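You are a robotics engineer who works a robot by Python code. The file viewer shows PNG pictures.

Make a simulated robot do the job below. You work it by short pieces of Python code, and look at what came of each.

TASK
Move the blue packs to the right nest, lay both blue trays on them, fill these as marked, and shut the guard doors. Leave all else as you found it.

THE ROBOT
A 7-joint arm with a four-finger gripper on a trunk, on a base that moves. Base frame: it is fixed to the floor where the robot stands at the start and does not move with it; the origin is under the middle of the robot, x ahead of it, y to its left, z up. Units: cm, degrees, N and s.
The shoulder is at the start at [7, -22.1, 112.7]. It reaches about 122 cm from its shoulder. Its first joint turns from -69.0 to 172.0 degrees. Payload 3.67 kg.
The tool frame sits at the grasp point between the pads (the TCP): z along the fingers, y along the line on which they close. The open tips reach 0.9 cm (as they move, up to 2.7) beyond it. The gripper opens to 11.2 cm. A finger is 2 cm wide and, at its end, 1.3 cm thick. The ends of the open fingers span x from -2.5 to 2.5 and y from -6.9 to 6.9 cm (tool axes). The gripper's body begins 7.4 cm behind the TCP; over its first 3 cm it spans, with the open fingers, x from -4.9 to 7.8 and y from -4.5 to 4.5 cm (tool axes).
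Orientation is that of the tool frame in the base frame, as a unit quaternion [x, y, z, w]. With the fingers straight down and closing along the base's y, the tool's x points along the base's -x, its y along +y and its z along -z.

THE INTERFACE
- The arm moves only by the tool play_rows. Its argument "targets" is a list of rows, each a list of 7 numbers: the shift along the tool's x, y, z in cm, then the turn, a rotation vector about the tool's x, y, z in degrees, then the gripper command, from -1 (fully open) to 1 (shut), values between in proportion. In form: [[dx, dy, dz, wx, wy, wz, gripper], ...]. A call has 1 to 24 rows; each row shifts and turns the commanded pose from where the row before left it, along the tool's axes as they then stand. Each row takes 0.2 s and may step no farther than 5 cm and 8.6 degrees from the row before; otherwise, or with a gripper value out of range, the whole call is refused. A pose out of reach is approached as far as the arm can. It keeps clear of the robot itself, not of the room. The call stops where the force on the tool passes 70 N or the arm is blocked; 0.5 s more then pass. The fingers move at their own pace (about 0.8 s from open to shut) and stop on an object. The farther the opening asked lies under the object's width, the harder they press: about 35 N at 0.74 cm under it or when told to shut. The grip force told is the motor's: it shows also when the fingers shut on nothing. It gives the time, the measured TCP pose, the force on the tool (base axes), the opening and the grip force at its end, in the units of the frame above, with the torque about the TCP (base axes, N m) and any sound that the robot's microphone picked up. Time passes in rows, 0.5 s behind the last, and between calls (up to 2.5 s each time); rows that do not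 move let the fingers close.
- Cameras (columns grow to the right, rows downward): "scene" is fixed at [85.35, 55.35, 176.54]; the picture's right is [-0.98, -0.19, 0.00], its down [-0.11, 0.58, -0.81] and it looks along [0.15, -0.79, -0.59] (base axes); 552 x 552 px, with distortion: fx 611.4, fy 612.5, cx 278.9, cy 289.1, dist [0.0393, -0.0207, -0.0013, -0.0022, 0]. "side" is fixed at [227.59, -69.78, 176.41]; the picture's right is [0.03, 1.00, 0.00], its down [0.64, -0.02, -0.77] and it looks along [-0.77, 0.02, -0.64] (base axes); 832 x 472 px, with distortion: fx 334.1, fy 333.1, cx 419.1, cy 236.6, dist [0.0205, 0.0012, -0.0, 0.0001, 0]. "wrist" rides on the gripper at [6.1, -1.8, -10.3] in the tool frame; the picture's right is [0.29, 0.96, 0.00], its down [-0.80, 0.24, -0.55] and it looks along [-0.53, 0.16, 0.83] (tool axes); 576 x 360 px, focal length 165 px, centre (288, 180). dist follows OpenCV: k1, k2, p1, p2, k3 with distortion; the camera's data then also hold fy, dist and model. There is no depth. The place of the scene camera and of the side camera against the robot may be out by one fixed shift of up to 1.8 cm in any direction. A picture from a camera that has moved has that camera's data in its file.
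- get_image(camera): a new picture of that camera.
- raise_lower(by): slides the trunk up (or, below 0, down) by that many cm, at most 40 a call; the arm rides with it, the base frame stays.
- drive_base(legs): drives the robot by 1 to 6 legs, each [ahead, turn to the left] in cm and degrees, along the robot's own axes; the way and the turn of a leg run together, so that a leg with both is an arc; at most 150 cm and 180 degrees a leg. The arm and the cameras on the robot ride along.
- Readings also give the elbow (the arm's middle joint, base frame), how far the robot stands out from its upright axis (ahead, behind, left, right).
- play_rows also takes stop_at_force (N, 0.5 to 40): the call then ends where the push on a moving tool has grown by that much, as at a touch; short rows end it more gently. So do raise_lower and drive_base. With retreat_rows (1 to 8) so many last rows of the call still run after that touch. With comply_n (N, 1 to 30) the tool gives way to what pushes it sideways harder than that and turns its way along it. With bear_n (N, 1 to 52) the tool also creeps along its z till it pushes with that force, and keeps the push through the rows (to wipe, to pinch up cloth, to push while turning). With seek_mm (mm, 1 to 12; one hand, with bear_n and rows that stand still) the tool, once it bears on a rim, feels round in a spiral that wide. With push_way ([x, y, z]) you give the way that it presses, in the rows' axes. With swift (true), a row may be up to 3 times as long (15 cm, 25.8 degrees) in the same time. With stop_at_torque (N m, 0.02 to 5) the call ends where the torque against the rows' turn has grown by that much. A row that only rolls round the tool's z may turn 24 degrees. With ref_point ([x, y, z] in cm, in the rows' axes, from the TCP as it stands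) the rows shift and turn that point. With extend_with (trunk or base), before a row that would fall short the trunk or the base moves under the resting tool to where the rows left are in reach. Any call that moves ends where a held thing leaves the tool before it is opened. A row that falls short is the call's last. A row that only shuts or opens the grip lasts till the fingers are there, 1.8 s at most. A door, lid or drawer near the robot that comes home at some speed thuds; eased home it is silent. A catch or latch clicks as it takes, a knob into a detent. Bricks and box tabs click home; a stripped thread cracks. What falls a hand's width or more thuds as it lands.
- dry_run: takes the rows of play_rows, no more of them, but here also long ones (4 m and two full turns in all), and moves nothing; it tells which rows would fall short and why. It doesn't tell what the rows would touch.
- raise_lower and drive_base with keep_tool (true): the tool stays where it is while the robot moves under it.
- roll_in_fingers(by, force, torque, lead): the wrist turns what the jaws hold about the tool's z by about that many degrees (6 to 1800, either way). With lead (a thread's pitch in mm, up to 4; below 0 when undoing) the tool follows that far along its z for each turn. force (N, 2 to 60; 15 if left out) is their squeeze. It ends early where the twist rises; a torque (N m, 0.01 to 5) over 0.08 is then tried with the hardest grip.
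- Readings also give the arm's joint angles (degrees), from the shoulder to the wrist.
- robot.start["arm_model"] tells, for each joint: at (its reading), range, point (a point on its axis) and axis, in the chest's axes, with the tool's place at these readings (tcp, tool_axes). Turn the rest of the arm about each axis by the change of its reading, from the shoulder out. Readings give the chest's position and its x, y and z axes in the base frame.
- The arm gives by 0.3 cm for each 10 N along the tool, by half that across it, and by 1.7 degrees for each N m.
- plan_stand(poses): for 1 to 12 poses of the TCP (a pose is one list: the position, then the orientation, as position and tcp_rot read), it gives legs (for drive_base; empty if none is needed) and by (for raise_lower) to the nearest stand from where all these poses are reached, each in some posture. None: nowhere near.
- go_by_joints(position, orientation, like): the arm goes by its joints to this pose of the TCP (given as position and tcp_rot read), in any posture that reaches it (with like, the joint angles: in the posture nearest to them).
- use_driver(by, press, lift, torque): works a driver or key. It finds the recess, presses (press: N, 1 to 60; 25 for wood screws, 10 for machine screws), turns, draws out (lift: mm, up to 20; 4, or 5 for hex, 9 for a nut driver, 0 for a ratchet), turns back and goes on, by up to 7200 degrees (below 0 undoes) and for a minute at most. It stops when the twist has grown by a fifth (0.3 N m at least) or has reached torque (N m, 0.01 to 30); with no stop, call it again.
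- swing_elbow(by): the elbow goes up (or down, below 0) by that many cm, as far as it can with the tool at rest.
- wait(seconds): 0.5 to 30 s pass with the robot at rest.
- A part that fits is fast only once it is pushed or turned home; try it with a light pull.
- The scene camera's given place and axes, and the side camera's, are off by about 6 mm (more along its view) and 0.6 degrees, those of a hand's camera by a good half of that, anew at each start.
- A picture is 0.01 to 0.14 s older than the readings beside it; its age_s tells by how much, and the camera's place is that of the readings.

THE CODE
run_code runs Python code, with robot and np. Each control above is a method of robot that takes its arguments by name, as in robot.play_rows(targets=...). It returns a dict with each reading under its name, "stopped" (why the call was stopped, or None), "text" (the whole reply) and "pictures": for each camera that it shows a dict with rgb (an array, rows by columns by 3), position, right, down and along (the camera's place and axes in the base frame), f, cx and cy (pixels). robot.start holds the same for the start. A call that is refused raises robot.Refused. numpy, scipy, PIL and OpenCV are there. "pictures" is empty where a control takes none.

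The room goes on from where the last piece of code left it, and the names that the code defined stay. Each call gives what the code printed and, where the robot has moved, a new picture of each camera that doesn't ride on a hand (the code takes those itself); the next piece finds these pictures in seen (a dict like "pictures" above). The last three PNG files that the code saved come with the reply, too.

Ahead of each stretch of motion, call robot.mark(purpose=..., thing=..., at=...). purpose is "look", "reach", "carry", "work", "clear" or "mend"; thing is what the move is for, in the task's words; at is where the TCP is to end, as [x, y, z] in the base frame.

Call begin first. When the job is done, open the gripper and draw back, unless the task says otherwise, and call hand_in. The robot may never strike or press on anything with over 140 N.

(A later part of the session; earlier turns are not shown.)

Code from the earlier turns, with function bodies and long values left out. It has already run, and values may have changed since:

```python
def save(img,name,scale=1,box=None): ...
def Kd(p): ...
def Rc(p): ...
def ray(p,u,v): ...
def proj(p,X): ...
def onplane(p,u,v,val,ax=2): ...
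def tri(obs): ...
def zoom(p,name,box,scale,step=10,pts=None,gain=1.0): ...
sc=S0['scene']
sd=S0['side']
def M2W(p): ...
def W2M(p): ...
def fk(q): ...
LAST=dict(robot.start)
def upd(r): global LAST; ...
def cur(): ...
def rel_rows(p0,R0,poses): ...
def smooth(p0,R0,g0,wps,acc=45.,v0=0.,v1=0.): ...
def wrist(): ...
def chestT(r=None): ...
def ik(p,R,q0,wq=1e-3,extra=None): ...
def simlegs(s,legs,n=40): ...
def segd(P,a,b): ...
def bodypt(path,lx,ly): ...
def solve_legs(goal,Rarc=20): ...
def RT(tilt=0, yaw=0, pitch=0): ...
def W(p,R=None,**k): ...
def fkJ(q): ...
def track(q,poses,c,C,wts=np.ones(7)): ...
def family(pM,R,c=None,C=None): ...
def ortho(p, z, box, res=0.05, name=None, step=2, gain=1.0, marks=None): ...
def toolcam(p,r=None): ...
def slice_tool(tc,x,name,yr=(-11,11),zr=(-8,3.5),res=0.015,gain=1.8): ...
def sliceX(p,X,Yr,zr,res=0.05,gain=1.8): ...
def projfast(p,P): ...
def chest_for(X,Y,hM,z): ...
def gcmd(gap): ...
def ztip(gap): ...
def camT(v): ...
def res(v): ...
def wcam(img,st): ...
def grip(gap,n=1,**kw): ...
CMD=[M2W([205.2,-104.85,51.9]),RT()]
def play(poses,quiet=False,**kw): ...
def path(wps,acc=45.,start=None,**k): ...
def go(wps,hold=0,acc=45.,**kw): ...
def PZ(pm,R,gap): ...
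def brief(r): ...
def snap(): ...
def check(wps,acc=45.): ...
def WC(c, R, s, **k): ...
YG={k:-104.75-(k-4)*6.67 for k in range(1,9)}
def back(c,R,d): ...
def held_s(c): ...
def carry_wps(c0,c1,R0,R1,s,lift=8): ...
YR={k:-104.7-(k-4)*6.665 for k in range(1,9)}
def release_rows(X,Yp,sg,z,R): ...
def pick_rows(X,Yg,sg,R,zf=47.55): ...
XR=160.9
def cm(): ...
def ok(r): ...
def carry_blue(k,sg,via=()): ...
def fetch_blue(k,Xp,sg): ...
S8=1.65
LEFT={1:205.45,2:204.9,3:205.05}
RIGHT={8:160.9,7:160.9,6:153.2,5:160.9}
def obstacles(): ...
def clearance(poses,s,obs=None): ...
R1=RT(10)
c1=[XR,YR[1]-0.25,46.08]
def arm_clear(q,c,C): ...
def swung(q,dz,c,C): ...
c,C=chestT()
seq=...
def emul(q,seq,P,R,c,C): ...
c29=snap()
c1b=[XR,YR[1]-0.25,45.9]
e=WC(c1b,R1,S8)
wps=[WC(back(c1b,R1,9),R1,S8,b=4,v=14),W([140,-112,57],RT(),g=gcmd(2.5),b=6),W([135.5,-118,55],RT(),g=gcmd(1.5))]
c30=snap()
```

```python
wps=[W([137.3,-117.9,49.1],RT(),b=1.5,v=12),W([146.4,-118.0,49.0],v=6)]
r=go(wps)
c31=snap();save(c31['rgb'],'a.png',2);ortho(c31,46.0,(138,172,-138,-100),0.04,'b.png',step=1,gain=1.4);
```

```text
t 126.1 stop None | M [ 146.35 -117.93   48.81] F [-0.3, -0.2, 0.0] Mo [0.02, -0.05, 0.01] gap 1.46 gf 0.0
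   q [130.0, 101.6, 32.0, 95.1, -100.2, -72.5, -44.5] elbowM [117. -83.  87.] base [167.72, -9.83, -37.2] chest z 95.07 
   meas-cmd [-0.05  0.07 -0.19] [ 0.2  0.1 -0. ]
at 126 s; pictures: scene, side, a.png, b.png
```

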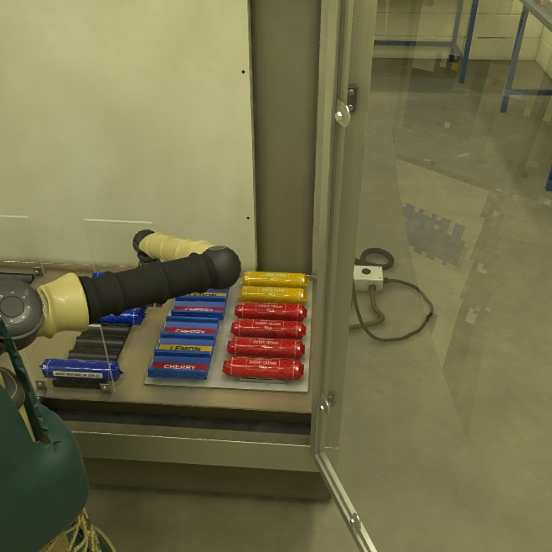

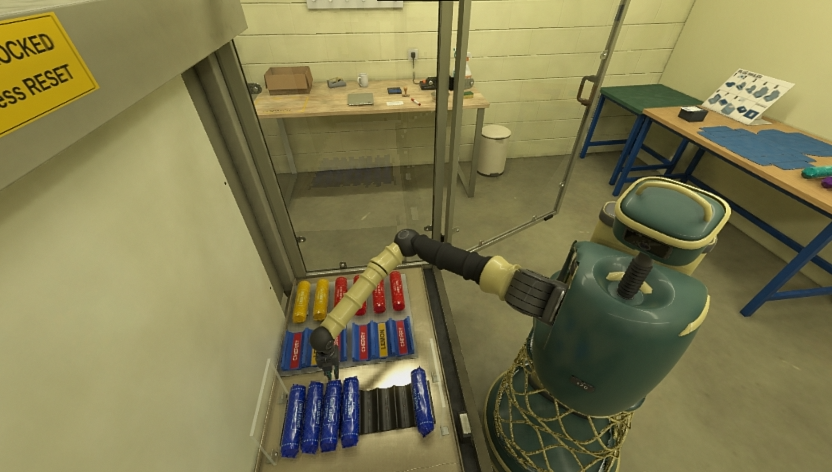

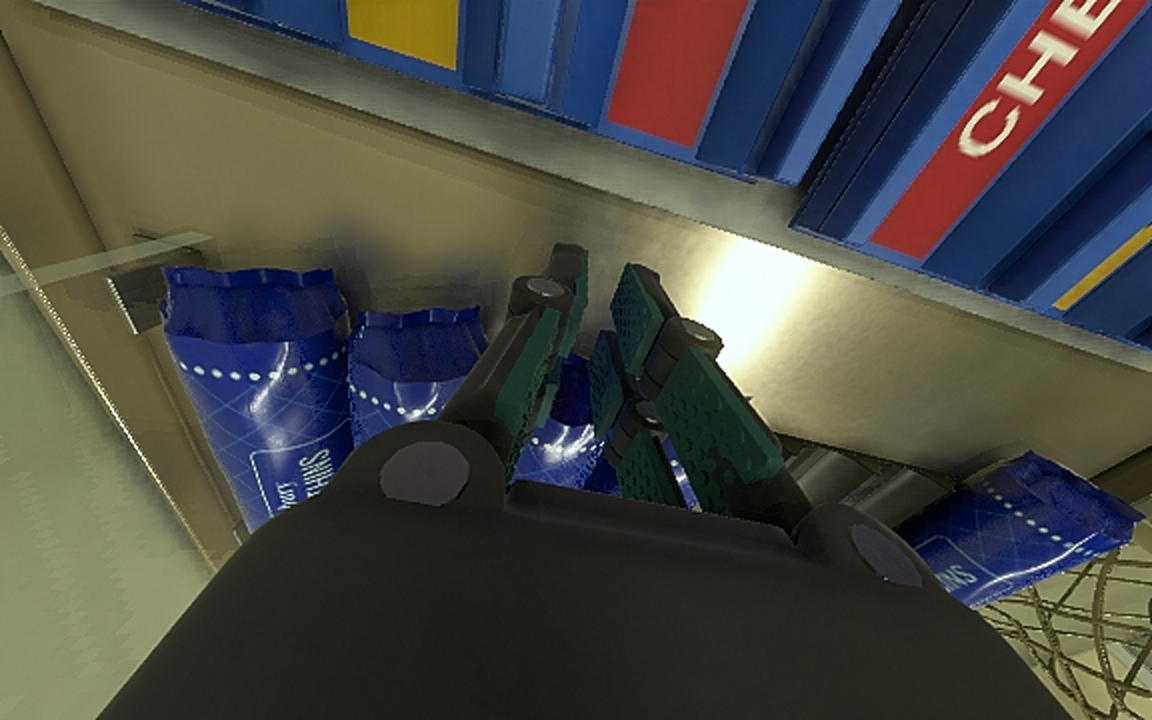

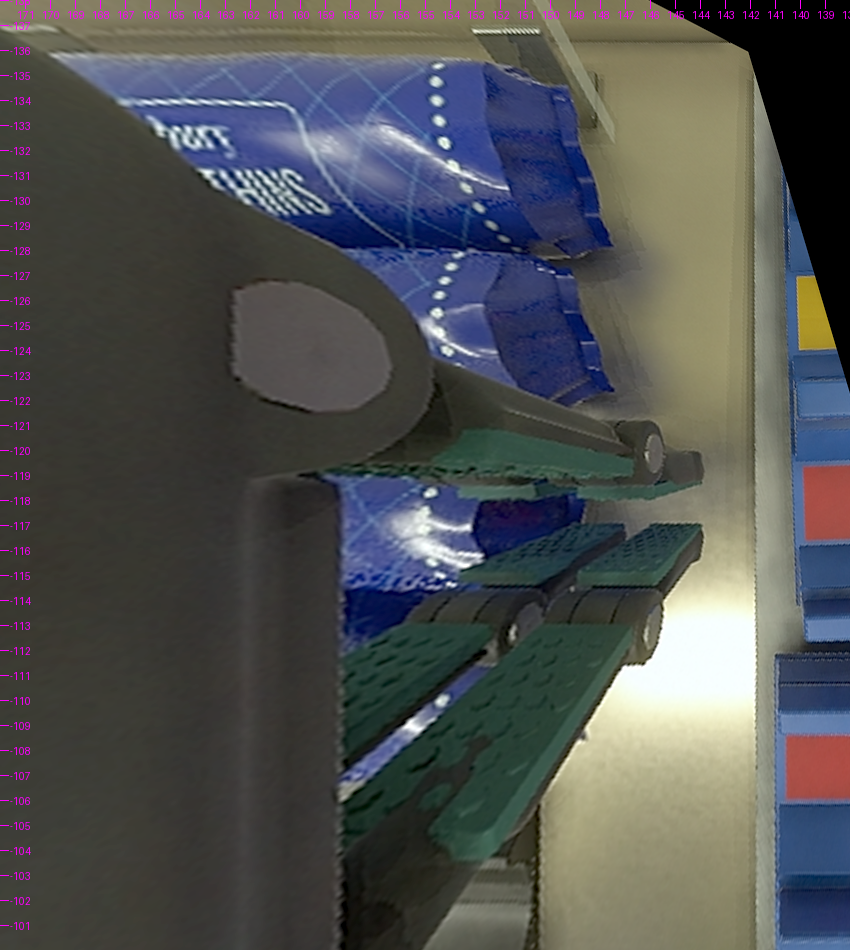

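```python
RIGHT[6]=161.1
def carry_blue(k,sg,zend=47.75,off=0.8,hi=55.6):
    p=cm();Yp=YR[k]+sg*off;R=RT()
    robot.mark(purpose='carry',thing='blue pack (to the right nest)',at=list(M2W([XR,Yp,zend])))
    wps=[W([p[0],p[1],hi],CMD[1],b=3.5,v=14),W([XR,Yp,hi],R,b=3.5),W([XR,Yp,zend+1.6],v=12,b=1),W([XR,Yp-sg*0.05,zend],v=5)]
    cl=clearance(path(wps),1.5);print('clear',cl);assert cl[0]>0.2 and check(wps)
    r=go(wps);assert ok(r) and r['finger_gap']>6.0 and r['wrist_force'][2]<8
    RIGHT[k]=XR
    robot.mark(purpose='clear',thing='blue pack',at=list(M2W([XR,Yp,48])))
    r=play([PZ([XR,Yp+sg*0.05,zend],R,6.75),PZ([XR,Yp+sg*0.1,zend+.25],R,6.75)]);assert ok(r)
def fetch_blue(k,sg,first=None):
    p=cm();Yg=YG[k];R=RT();Xp=LEFT.pop(k)
    robot.mark(purpose='reach',thing='blue pack',at=list(M2W([Xp,Yg+sg*0.7,47.55])))
    wps=[first or W([p[0],p[1],55.5],R,b=3.5,v=14),W([Xp,Yg+sg*0.65,55.5],R,g=gcmd(6.8),b=3.5),W([Xp,Yg+sg*0.65,51.1],R,v=11)]
    assert check(wps)
    dn,cl=pick_rows(Xp,Yg,sg,R);ps=path(wps,v1=6)+dn;print(len(ps))
    if len(ps)>24: r=play(ps[:-8],quiet=True);assert ok(r);ps=ps[-8:]
    r=play(ps);assert ok(r) and r['wrist_force'][2]<12
    r=play(cl);assert ok(r) and r['finger_gap']>6.12
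fetch_blue(3,-1,first=W([145,-118,56],RT(),b=3,v=16))
c32=snap();save(c32['rgb'],'a.png',2)
carry_blue(2,-1)
c33=snap();save(c33['rgb'],'b.png',2)
```

```text
model: n 19 q [103.  36.  44.  95. -81. -53.   7.] err 0.0 elbow [ 166. -100.  102.] min z 85 | dry: every row is in reach
25
t 133.0 stop None | M [204.81 -98.91  47.7 ] F [0.1, 2.3, 0.0] Mo [0.0, 0.04, 0.0] gap 6.82 gf 1.3
   q [101.2, 35.8, 42.8, 92.6, -79.8, -49.2, 5.8] elbowM [168. -99. 100.] base [167.73, -9.83, -37.2] chest z 94.63 
   meas-cmd [-0.24  0.12  0.15] [ 0.4 -0.3 -0.4]
t 133.6 stop None | M [204.89 -98.68  47.73] F [0.7, 2.7, 0.9] Mo [0.11, 0.01, -0.06] gap 6.31 gf 22.0
   q [101.3, 35.8, 42.7, 92.8, -79.8, -49.2, 5.5] elbowM [168. -99. 100.] base [167.72, -9.83, -37.2] chest z 94.65 
   meas-cmd [-0.16  0.08  0.18] [ 0.5 -0.1 -0. ]
clear (np.float64(1.12), array([160.9, -92.1,  46.2]))
model: n 17 q [ 136.  107.   18.  128. -117.  -77.  -11.] err 0.0 elbow [116. -80.  82.] min z 82 | dry: every row is in reach
t 137.8 stop None | M [160.8  -91.96  47.91] F [-1.8, 4.0, 2.4] Mo [0.11, -0.25, 0.25] gap 6.31 gf 27.0
   q [124.3, 100.8, 25.3, 128.6, -115.0, -70.5, -7.9] elbowM [117. -82.  87.] base [167.72, -9.83, -37.2] chest z 94.78 
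   meas-cmd [-0.1   0.16  0.16] [ 0.2 -0.1 -0. ]
t 138.8 stop None | M [160.82 -92.05  47.85] F [0.7, 2.7, 0.4] Mo [0.03, -0.03, -0.09] gap 6.81 gf 2.1
   q [124.3, 100.8, 25.6, 128.3, -114.3, -70.7, -8.3] elbowM [117. -82.  87.] base [167.72, -9.83, -37.2] chest z 94.77 
   meas-cmd [-0.08  0.22 -0.15] [ 0.6 -0.1  0.1]
at 139 s; pictures: scene, side, a.png, b.png
```

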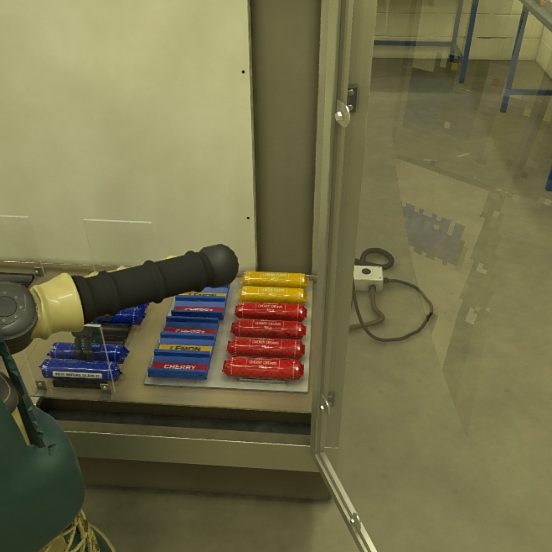

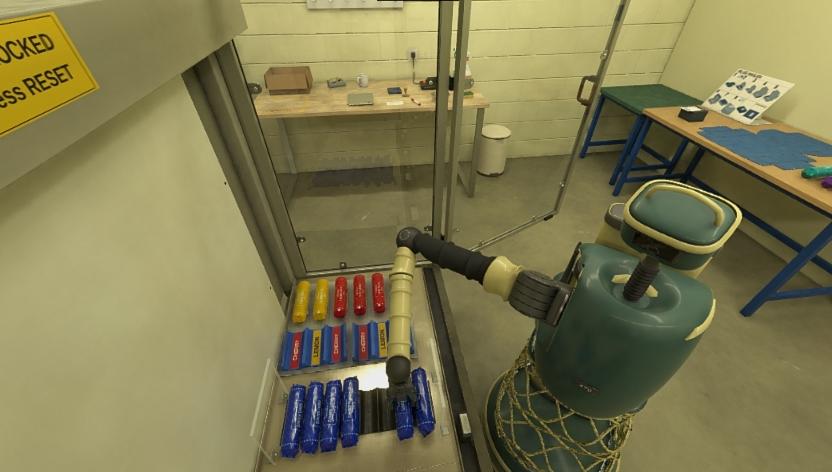

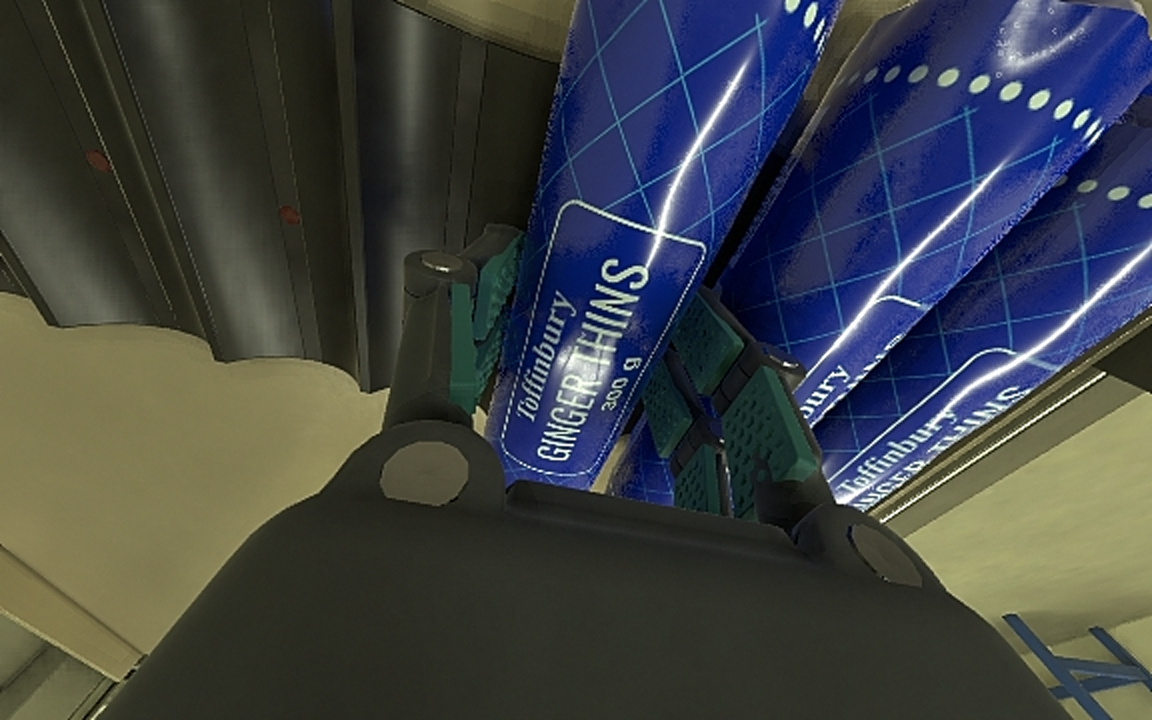

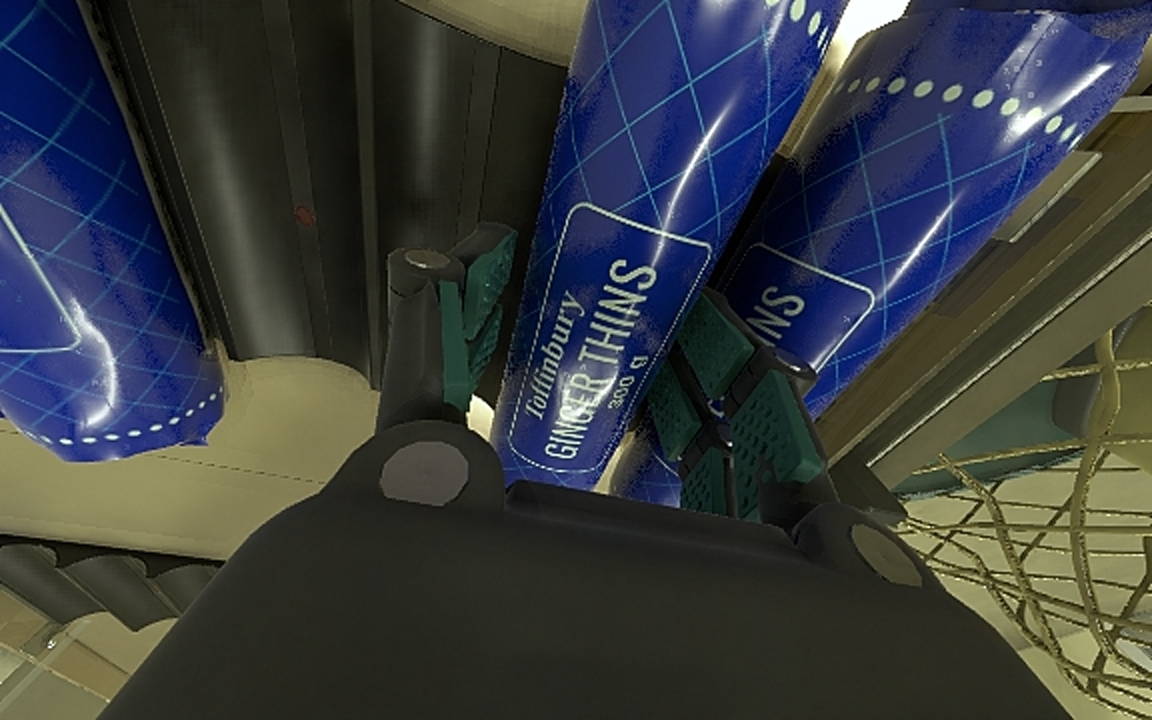

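```python
fetch_blue(2,-1)
c34=snap();save(c34['rgb'],'a.png',2)
carry_blue(3,-1,zend=47.8)
c35=snap();save(c35['rgb'],'b.png',2)
```

```text
model: n 15 q [103.  37.  46. 102. -86. -53.  16.] err 0.0 elbow [167. -99. 102.] min z 86 | dry: every row is in reach
21
t 144.8 stop None | M [204.76 -92.25  47.74] F [0.8, 6.5, 1.6] Mo [0.35, 0.0, -0.25] gap 6.81 gf 2.5
   q [100.4, 35.7, 45.2, 99.5, -86.0, -50.5, 15.4] elbowM [168. -99. 100.] base [167.72, -9.83, -37.2] chest z 94.77 
   meas-cmd [-0.14  0.11  0.19] [ 0.7  0.2 -0.2]
t 145.5 stop None | M [204.68 -91.85  47.73] F [-0.6, 5.2, 3.4] Mo [0.18, -0.26, 0.12] gap 6.29 gf 21.5
   q [100.4, 35.7, 45.5, 100.1, -86.8, -50.7, 16.5] elbowM [168. -99. 100.] base [167.72, -9.83, -37.2] chest z 94.71 
   meas-cmd [-0.22  0.24  0.18] [ 0.3 -0.1 -0.4]
clear (np.float64(1.12), array([160.9, -98.8,  46.3]))
model: n 17 q [ 128.   97.   24.  120. -109.  -68.  -14.] err 0.0 elbow [119. -85.  89.] min z 87 | dry: every row is in reach
t 149.6 stop None | M [160.73 -98.7   48.  ] F [-0.6, 4.8, 5.9] Mo [-0.08, 0.27, -0.2] gap 6.29 gf 27.3
   q [122.8, 95.6, 27.7, 120.5, -108.4, -66.8, -13.3] elbowM [119. -86.  90.] base [167.71, -9.83, -37.2] chest z 94.76 
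   meas-cmd [-0.17  0.09  0.2 ] [0.5 0.1 0.1]
t 150.7 stop None | M [160.94 -98.72  48.07] F [1.4, 4.7, 0.7] Mo [0.12, 0.02, -0.17] gap 6.82 gf 2.6
   q [122.8, 95.7, 27.9, 120.4, -108.4, -66.9, -13.4] elbowM [119. -86.  90.] base [167.72, -9.84, -37.2] chest z 94.74 
   meas-cmd [0.04 0.22 0.02] [0.3 0.1 0.1]
at 151 s; pictures: scene, side, a.png, b.png
```

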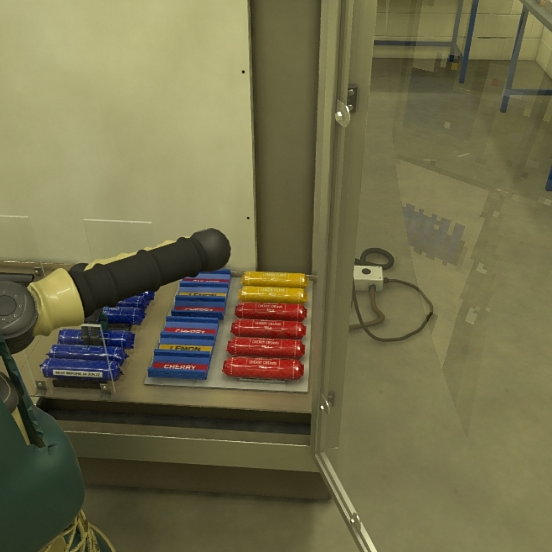

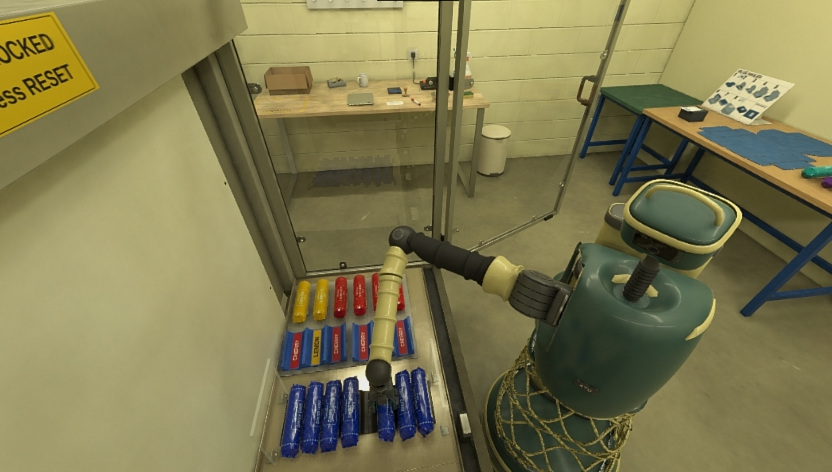

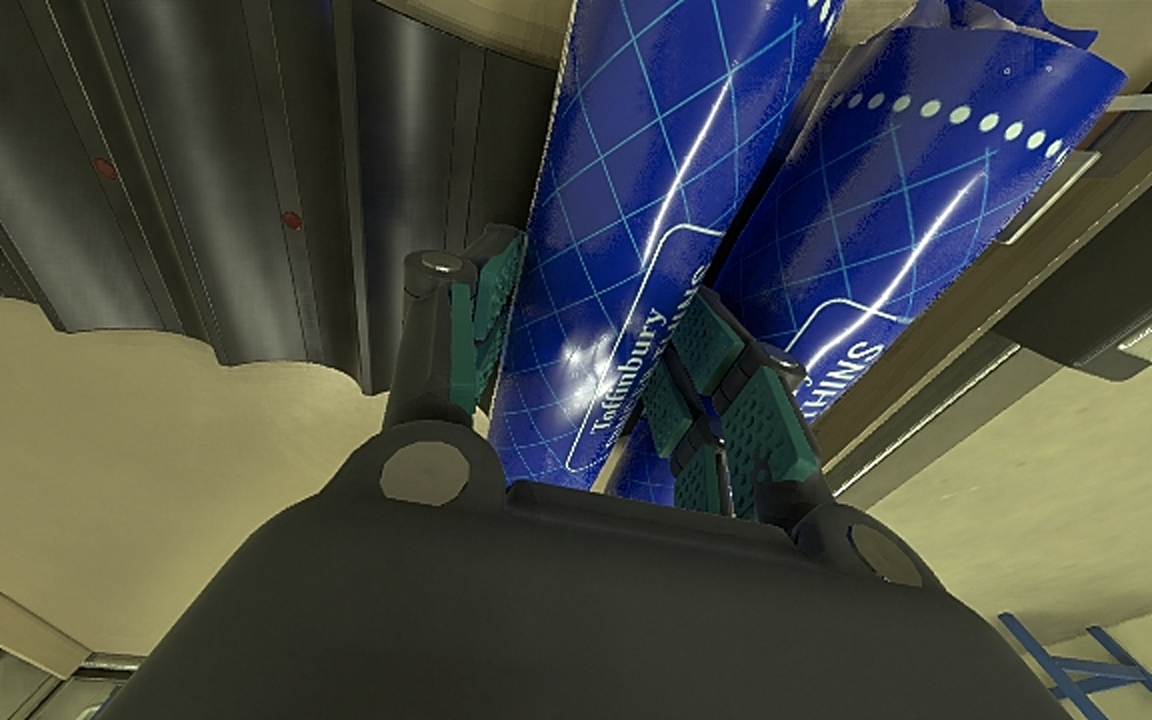

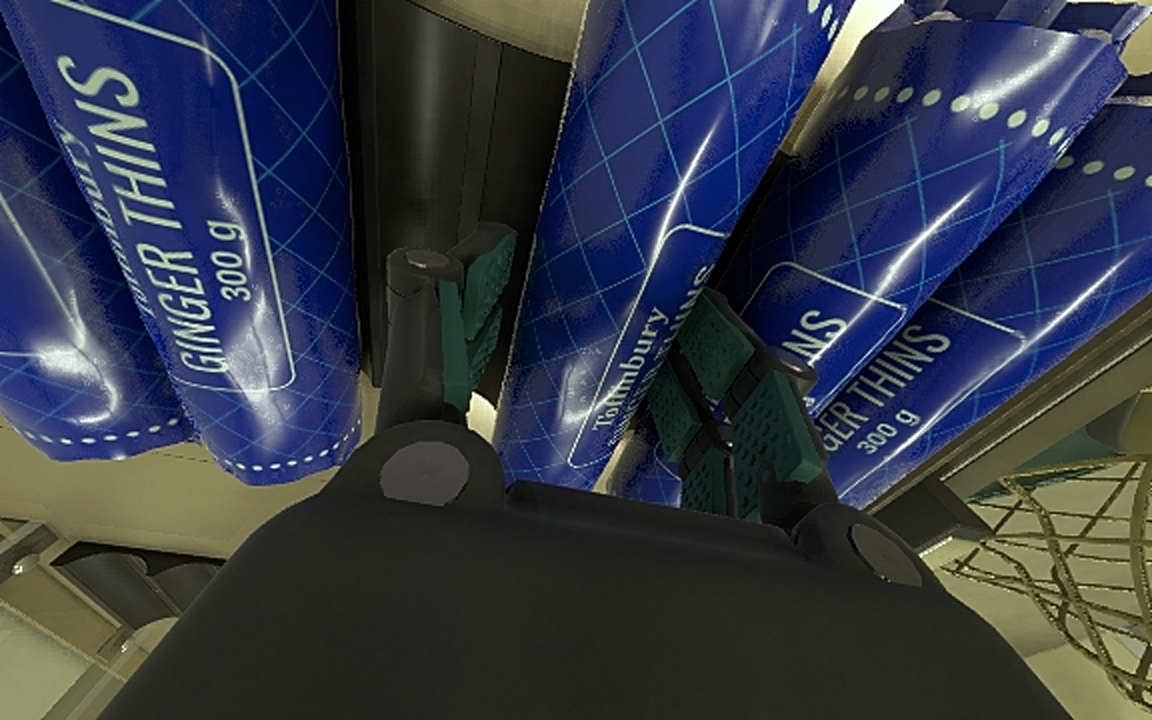

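```python
p=cm();S1=1.7;c=[205.6,YG[1]-0.3,46.0];LEFT.pop(1)
robot.mark(purpose='reach',thing='blue pack (by the front plate)',at=list(WC(c,R1,S1)['p']))
wps=[W([p[0],p[1],55.5],RT(),b=3.5,v=14),WC(back(c,R1,8),R1,S1,g=gcmd(6.9),b=3.5),WC(back(c,R1,3),R1,S1,v=12,b=1),WC(c,R1,S1,v=5)]
assert check(wps)
r=go(wps);assert ok(r) and np.abs(r['wrist_force']).max()<12
r=play([(CMD[0],CMD[1],gcmd(5.6))]);assert r['finger_gap']>6.12
c36=snap();save(c36['rgb'],'a.png',2)
robot.mark(purpose='carry',thing='blue pack (to the right nest)',at=list(M2W([XR,YR[4],49.8])))
wps=[WC(back(c,R1,9),R1,S1,b=3.5,v=14),W([XR,YR[4],56.3],RT(),b=3.5),W([XR,YR[4],51.8],v=12,b=1),W([XR,YR[4],49.8],v=5)]
cl=clearance(path(wps),S1);print(cl);assert cl[0]>0.2 and check(wps)
r=go(wps)
c37=snap();save(c37['rgb'],'b.png',2)
```

```text
model: n 18 q [ 99.  35.  48. 102. -78. -49.  13.] err 0.0 elbow [169. -99.  99.] min z 88 | dry: every row is in reach
t 154.7 stop None | M [205.52 -85.3   47.73] F [0.3, -0.2, -1.0] Mo [0.01, 0.0, -0.02] gap 6.85 gf 0.0
   q [98.4, 34.9, 47.6, 101.5, -77.7, -49.1, 12.3] elbowM [169. -99.  99.] base [167.72, -9.84, -37.2] chest z 95.03 
   meas-cmd [-0.08  0.03  0.06] [-0.   0.   0.2]
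t 155.4 stop None | M [205.51 -85.29  47.73] F [0.9, 0.4, 1.0] Mo [0.07, 0.05, -0.03] gap 6.3 gf 31.1
   q [98.3, 35.0, 47.8, 101.4, -77.4, -49.1, 12.0] elbowM [169. -99.  99.] base [167.72, -9.84, -37.2] chest z 95.03 {'mean force': [-0.2, 1.22, 0.55]}
   meas-cmd [-0.09  0.04  0.06] [ 0.4 -0.1  0.2]
(np.float64(0.69), array([ 160.9, -104.7,   48.1]))
model: n 18 q [ 126.   93.   28.  114. -103.  -67.  -19.] err 0.0 elbow [121. -87.  92.] min z 90 | dry: every row is in reach
t 159.6 stop None | M [ 160.93 -104.71   49.85] F [1.3, 2.5, 1.9] Mo [-0.12, 0.14, 0.01] gap 6.3 gf 31.1
   q [126.1, 93.4, 27.8, 114.0, -103.1, -67.3, -19.4] elbowM [121. -87.  91.] base [167.72, -9.83, -37.2] chest z 94.93 
   meas-cmd [ 0.03 -0.01  0.05] [0.1 0.1 0.1]
at 160 s; pictures: scene, side, a.png, b.png
```

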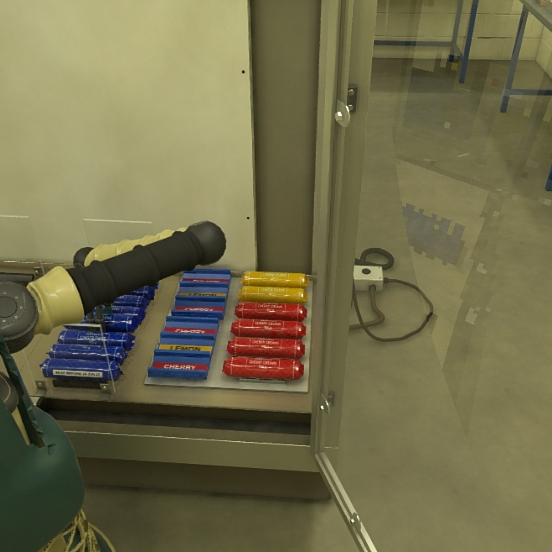

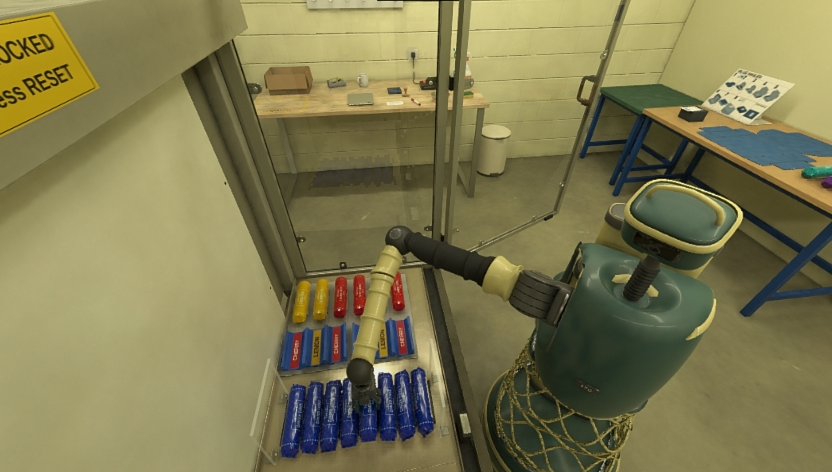

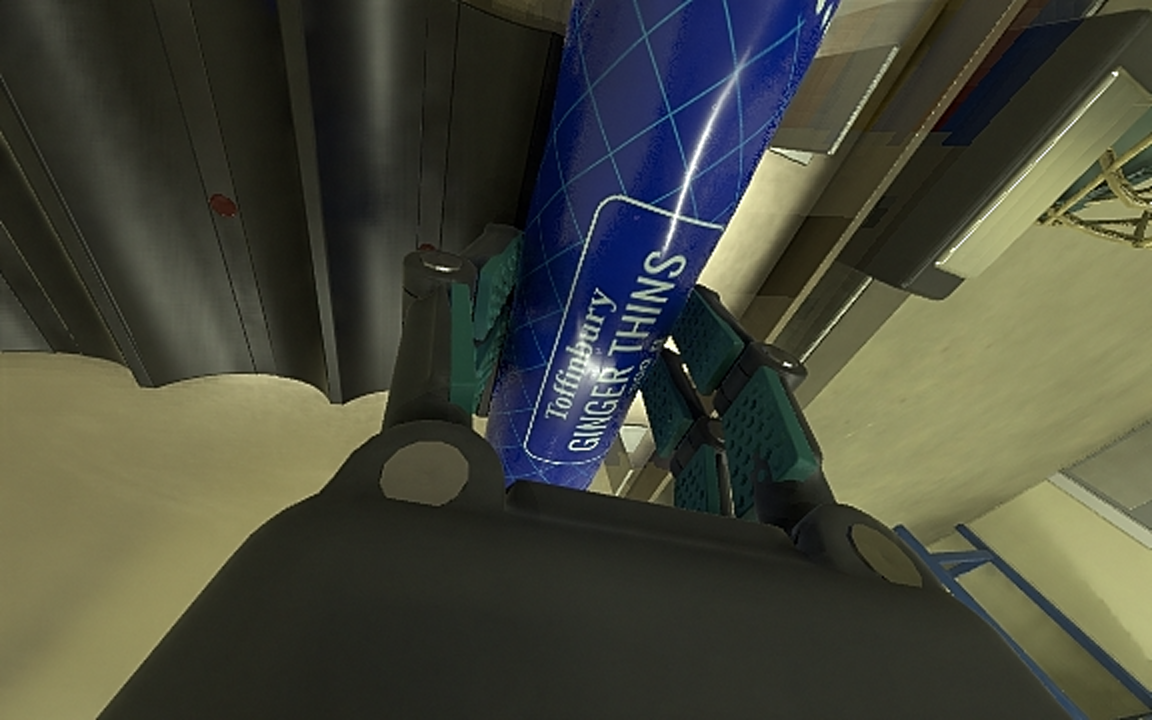

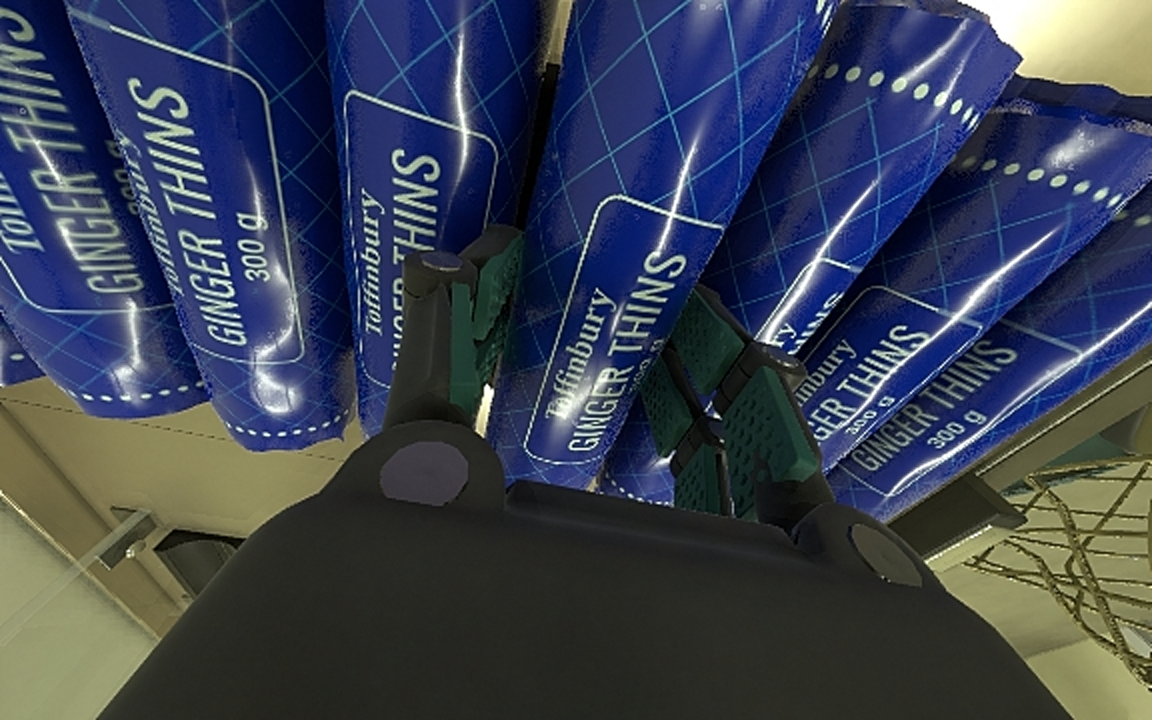

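```python
robot.mark(purpose='clear',thing='blue pack',at=list(M2W([XR,YR[4],58])))
R=RT()
r=play([PZ([XR,YR[4],49.7],R,6.7)]*3+path([W([XR,YR[4],52],R,b=1,v=8),W([XR-2,YR[4],60],R,g=gcmd(9),v=18)],start=(M2W([XR,YR[4],49.7]),R,gcmd(6.7))));RIGHT[4]=XR
c38=snap();save(c38['rgb'],'a.png',2);ortho(c38,46.0,(146,178,-138,-78),0.05,'b.png',step=2,gain=1.4)
b=LAST['robot x, y, heading'];bM=W2M([b[0],b[1],0]);hM=b[2]-6.2;print(bM,hM)
def emul_drive(q,legs,P,R):
    pa=simlegs([bM[0],bM[1],hM],legs,n=12);mins=[]
    for i,(X,Y,h) in enumerate(pa):
        c,C=chest_for(X,Y,h,94.8);o=track(q,[(P,R,0)],c,C);q=o[-1][0]
        if i%12==0: print('   base',round(X),round(Y),round(h),q.round(0),round(o[-1][1],1),W2M(o[-1][2]).round(0),arm_clear(q,c,C))
    return q,c,C
seq2=[([132,-98,47],RT(),2),([161,-94.7,52],RT(),2),([131,-126,47],RT(),2),([161,-121.4,52],RT(),2),([107,-135,47],RT(),1.5),([161,-121,53],RT(),1.5),([107,-116,47],RT(),1.5),([161,-129.7,53],RT(-10),1.5),([107,-98,47],RT(),1.5),([161,-86.4,53],RT(10),1.5),([107,-89,47],RT(),1.5),([161,-103,53],RT(),1.5)]
legs=[[0,-hM],[-26,0],[0,-48]]
for order in ('swing first','swing last'):
    print(order);q=np.array(LAST['joint angles']);c,C=chestT()
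    if order=='swing first': q=swung(q,25,c,C)
    q,c,C=emul_drive(q,legs,CMD[0],CMD[1])
    if order=='swing last': q=swung(q,125-(c+C@fk(q)[2][3])[2],c,C);print('   swung',q.round(0))
    emul(q,seq2,CMD[0],CMD[1],c,C)
```

```text
t 162.1 stop None | M [ 158.71 -104.7    59.84] F [-0.1, 0.7, -0.1] Mo [0.0, 0.03, 0.0] gap 8.95 gf 0.1
   q [129.1, 103.2, 41.7, 118.6, -102.0, -85.1, -24.2] elbowM [117. -82.  87.] base [167.72, -9.84, -37.2] chest z 94.92 
   meas-cmd [-0.19 -0.   -0.16] [ 0.  -0.3  0.2]
[165.67628602 -27.89609742   0.        ] -43.400000000000006
swing first
   base 166 -28 -43 [  4. 107. 147. 119. -88. -57. -21.] 0.0 [123. -87. 108.] (np.float64(29.0), np.float64(35.3))
   base 166 -28 0 [ 38. 142.  67. 118. -59. -26. -53.] 0.0 [148. -85. 125.] (np.float64(29.0), np.float64(58.1))
   base 140 -28 0 [ 15. 130. 100. 119. -61. -26. -24.] 0.0 [139. -92. 124.] (np.float64(29.0), np.float64(50.6))
   base 140 -28 -48 [  42.   55.  139.  106. -113. -103.  -10.] 0.0 [113. -93.  73.] (np.float64(25.3), np.float64(27.6))
   [132 -98  47] [  12.   90.  137.  121. -107.  -64.  -13.] 0.0 [ 91. -85.  93.] (np.float64(25.3), np.float64(11.0))
   [161. -95.  52.] [  36.   52.  136.  115. -118. -101.   -1.] 0.0 [114. -91.  69.] (np.float64(16.1), np.float64(27.4))
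   [ 131 -126   47] [  29.   69.  145.   79. -107.  -83.  -46.] 0.0 [101. -89.  78.] (np.float64(21.0), np.float64(18.5))
   [ 161. -121.   52.] [  49.   46.  138.   77. -120.  -97.  -31.] 0.0 [121. -94.  72.] (np.float64(17.3), np.float64(32.7))
   [ 107 -135   47] [ 29.  73. 146.  53. -99. -78. -75.] 0.0 [ 99. -89.  81.] (np.float64(41.6), np.float64(16.9))
   [ 161 -121   53] [  49.   47.  137.   78. -119.  -97.  -30.] 0.0 [121. -94.  72.] (np.float64(17.9), np.float64(32.5))
   [ 107 -116   47] [ 15. 100. 124.  91. -79. -50. -57.] 0.0 [ 90. -83. 101.] (np.float64(46.0), np.float64(8.9))
   [ 161. -130.   53.] [  52.   44.  136.   69. -129.  -90.  -36.] 0.0 [124. -95.  73.] (np.float64(13.8), np.float64(34.0))
   [107 -98  47] [ 16. 112. 109. 116. -91. -33. -39.] 0.0 [ 89. -79. 111.] (np.float64(45.8), np.float64(5.6))
   [161. -86.  53.] [  34.   51.  136.  119. -109. -102.    5.] 0.0 [114. -90.  68.] (np.float64(13.1), np.float64(27.3))
   [107 -89  47] [  16.  116.  102.  126. -106.  -28.  -24.] 0.0 [ 89. -77. 114.] (np.float64(42.9), np.float64(4.9))
   [ 161 -103   53] [  39.   52.  137.  105. -117. -100.  -10.] 0.0 [115. -92.  70.] (np.float64(22.0), np.float64(28.3))
swing last
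   base 166 -28 -43 [ 129.  103.   41.  119. -102.  -85.  -23.] 0.0 [117. -82.  87.] (np.float64(24.7), np.float64(27.9))
   base 166 -28 0 [ 52. 147.  67. 118. -75. -38. -43.] 0.0 [139. -81. 119.] (np.float64(29.0), np.float64(48.6))
   base 140 -28 0 [ 43. 128.  90. 119. -80. -44. -14.] 0.0 [127. -93. 116.] (np.float64(29.0), np.float64(41.8))
   base 140 -28 -48 [  54.   60.  122.  106. -106.  -94.   -7.] 0.0 [112. -95.  80.] (np.float64(27.1), np.float64(27.2))
   swung [130.  13.  -6. 106.  -9. -23. -54.]
   [132 -98  47] [128.  31. -22. 121. -20.  -1. -66.] 0.0 [131. -94. 119.] (np.float64(25.3), np.float64(37.0))
   [161. -95.  52.] [126.   6.  -3. 115.  -6. -12. -49.] 0.0 [153. -84. 122.] (np.float64(17.3), np.float64(39.0))
   [ 131 -126   47] [118.  42. -10.  79. -17. -33. -76.] 0.0 [125. -98. 110.] (np.float64(21.0), np.float64(34.6))
   [ 161. -121.   52.] [115.  20.  -3.  77. -10. -37. -59.] 0.0 [145. -94. 112.] (np.float64(17.3), np.float64(39.0))
   [ 107 -135   47] [109.  60.  -4.  53. -17. -48. -96.] 0.0 [112. -97. 100.] (np.float64(41.2), np.float64(27.6))
   [ 161 -121   53] [116.  20.  -3.  78. -10. -37. -59.] 0.0 [145. -94. 113.] (np.float64(17.9), np.float64(39.0))
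   [ 107 -116   47] [140.  58. -33.  91. -27. -26. -86.] 0.0 [107. -92. 113.] (np.float64(45.1), np.float64(23.5))
   [ 161. -130.   53.] [112.  19.  -5.  69. -12. -33. -58.] 0.0 [146. -94. 110.] (np.float64(13.8), np.float64(39.0))
   [107 -98  47] [147.  53. -48. 116. -32.  -6. -82.] 0.0 [108. -90. 118.] (np.float64(45.7), np.float64(23.3))
   [161. -86.  53.] [127.  10.   2. 119.  -5. -16. -50.] 0.0 [150. -86. 123.] (np.float64(13.8), np.float64(39.0))
   [107 -89  47] [146.  51. -52. 126. -34.   6. -81.] 0.0 [109. -90. 119.] (np.float64(42.9), np.float64(24.4))
   [ 161 -103   53] [125.  11.  -4. 105.  -8. -19. -52.] 0.0 [150. -88. 121.] (np.float64(25.2), np.float64(39.0))
at 162 s; pictures: scene, side, a.png, b.png
```

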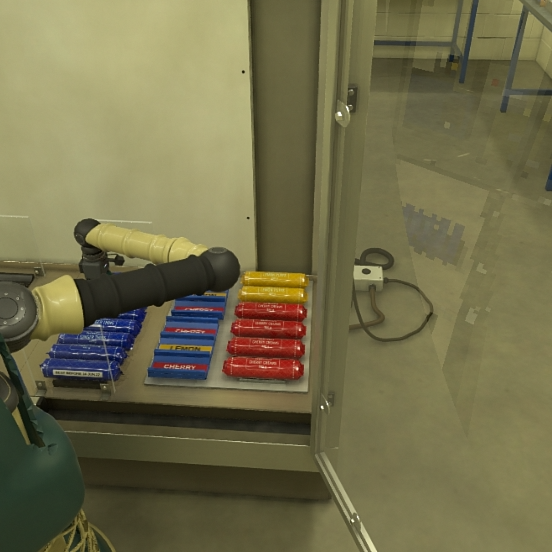

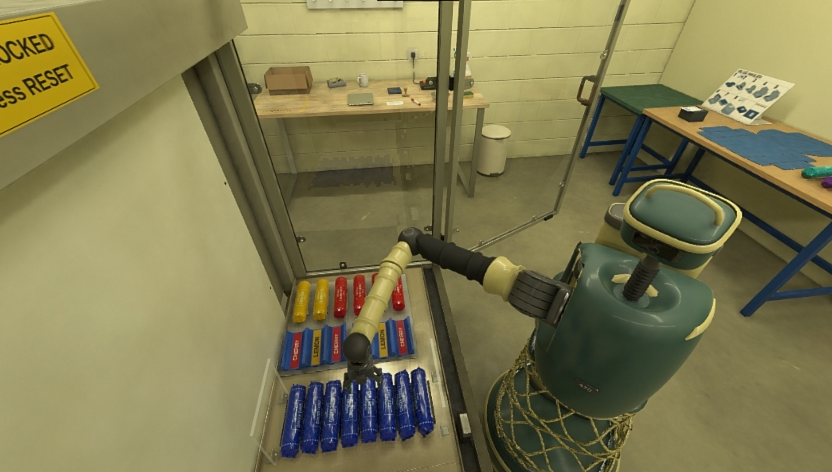

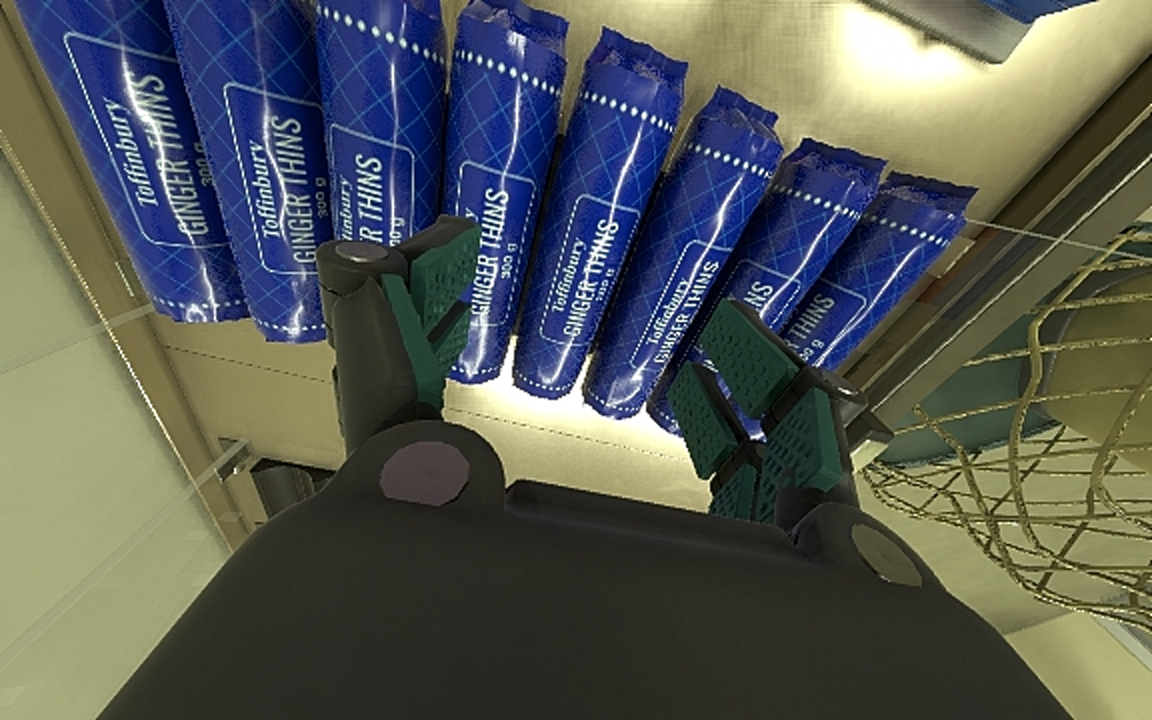

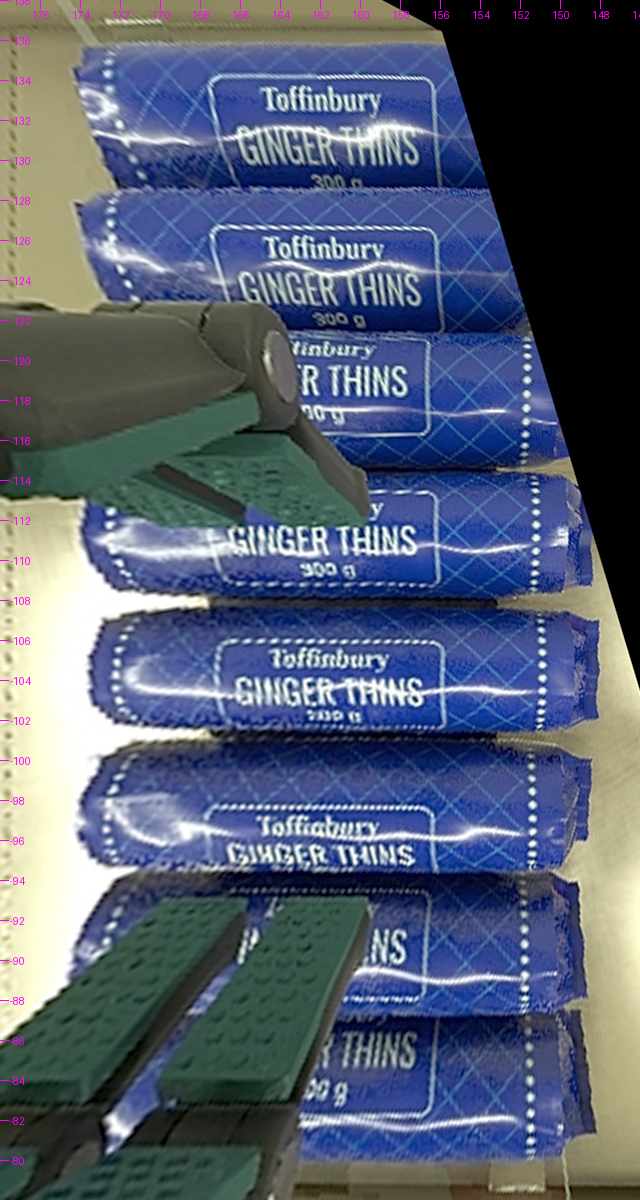

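```python
ortho(seen['side'],47.2,(92,146,-144,-80),0.06,'a.png',step=2)
ortho(sd,47.2,(92,146,-144,-80),0.06,'b.png',step=2)
ortho(sc,47.2,(92,146,-144,-80),0.06,'c.png',step=2)
seq3=[([132,-98,47],RT(),2),([161,-94.7,52],RT(),2),([131,-126,47],RT(),2),([161,-121.4,52],RT(),2),([106,-134,47],RT(-10,0,12),1.5),([161,-121,53],RT(0,0,12),1.5),([106,-125,47],RT(),1.5),([161,-95,53],RT(),1.5),([106,-116,47],RT(),1.5),([161,-129.7,53],RT(-10),1.5),([106,-98,47],RT(),1.5),([161,-86.4,53],RT(10),1.5),([106,-89,47],RT(),1.5),([161,-103,53],RT(),1.5)]
c,C=chestT();emul(np.array(LAST['joint angles']),seq3,CMD[0],CMD[1],c,C);print(RT(0,0,12).apply([0,0,1]))
```

```text
[132 -98  47] [ 122.  137.   53.  116. -116.  -88.  -57.] 0.0 [108. -56.  74.] (np.float64(24.4), np.float64(17.9))
   [161. -95.  52.] [ 133.  107.   29.  129. -111.  -83.  -14.] 0.0 [116. -80.  84.] (np.float64(15.6), np.float64(26.2))
   [ 131 -126   47] [139. 105.  30.  74. -98. -75. -68.] 0.0 [117. -82.  84.] (np.float64(21.0), np.float64(28.0))
   [ 161. -121.   52.] [124.  79.  28.  91. -84. -61. -36.] 0.0 [129. -93.  99.] (np.float64(17.3), np.float64(44.3))
   [ 106 -134   47] [ 156.  104.   15.   42. -104.  -63.  -91.] 0.0 [120. -85.  83.] (np.float64(25.9), np.float64(31.7))
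   [ 161 -121   53] [118.  75.  33.  91. -89. -70. -30.] 0.0 [133. -95. 100.] (np.float64(17.7), np.float64(48.1))
   [ 106 -125   47] [ 142.  112.   42.   49. -104.  -80.  -98.] 0.0 [116. -79.  80.] (np.float64(27.5), np.float64(25.7))
   [161 -95  53] [ 136.  108.   28.  129. -111.  -85.  -15.] 0.0 [116. -80.  82.] (np.float64(15.5), np.float64(26.0))
   [ 106 -116   47] [ 130.  124.   58.   68. -110.  -85.  -92.] 0.0 [111. -68.  77.] (np.float64(31.0), np.float64(18.4))
   [ 161. -130.   53.] [121.  75.  28.  84. -87. -53. -37.] 0.0 [132. -95. 100.] (np.float64(13.8), np.float64(47.7))
   [106 -98  47] [ 122.  144.   68.   93. -115.  -90.  -89.] 0.0 [109. -50.  73.] (np.float64(36.7), np.float64(13.5))
   [161. -86.  53.] [ 140.  115.   25.  134. -106.  -93.  -13.] 0.0 [115. -76.  77.] (np.float64(11.1), np.float64(24.1))
   [106 -89  47] [  97.  146.   63.  102. -101.  -69.  -83.] 0.0 [104. -44.  88.] (np.float64(40.4), np.float64(10.8))
   [ 161 -103   53] [  94.   95.   63.  119. -101.  -71.  -18.] 0.0 [119. -86.  93.] (np.float64(23.6), np.float64(31.9))
[-0.20669561 -0.02245433 -0.9781476 ]
at 162 s; pictures: a.png, b.png, c.png
```

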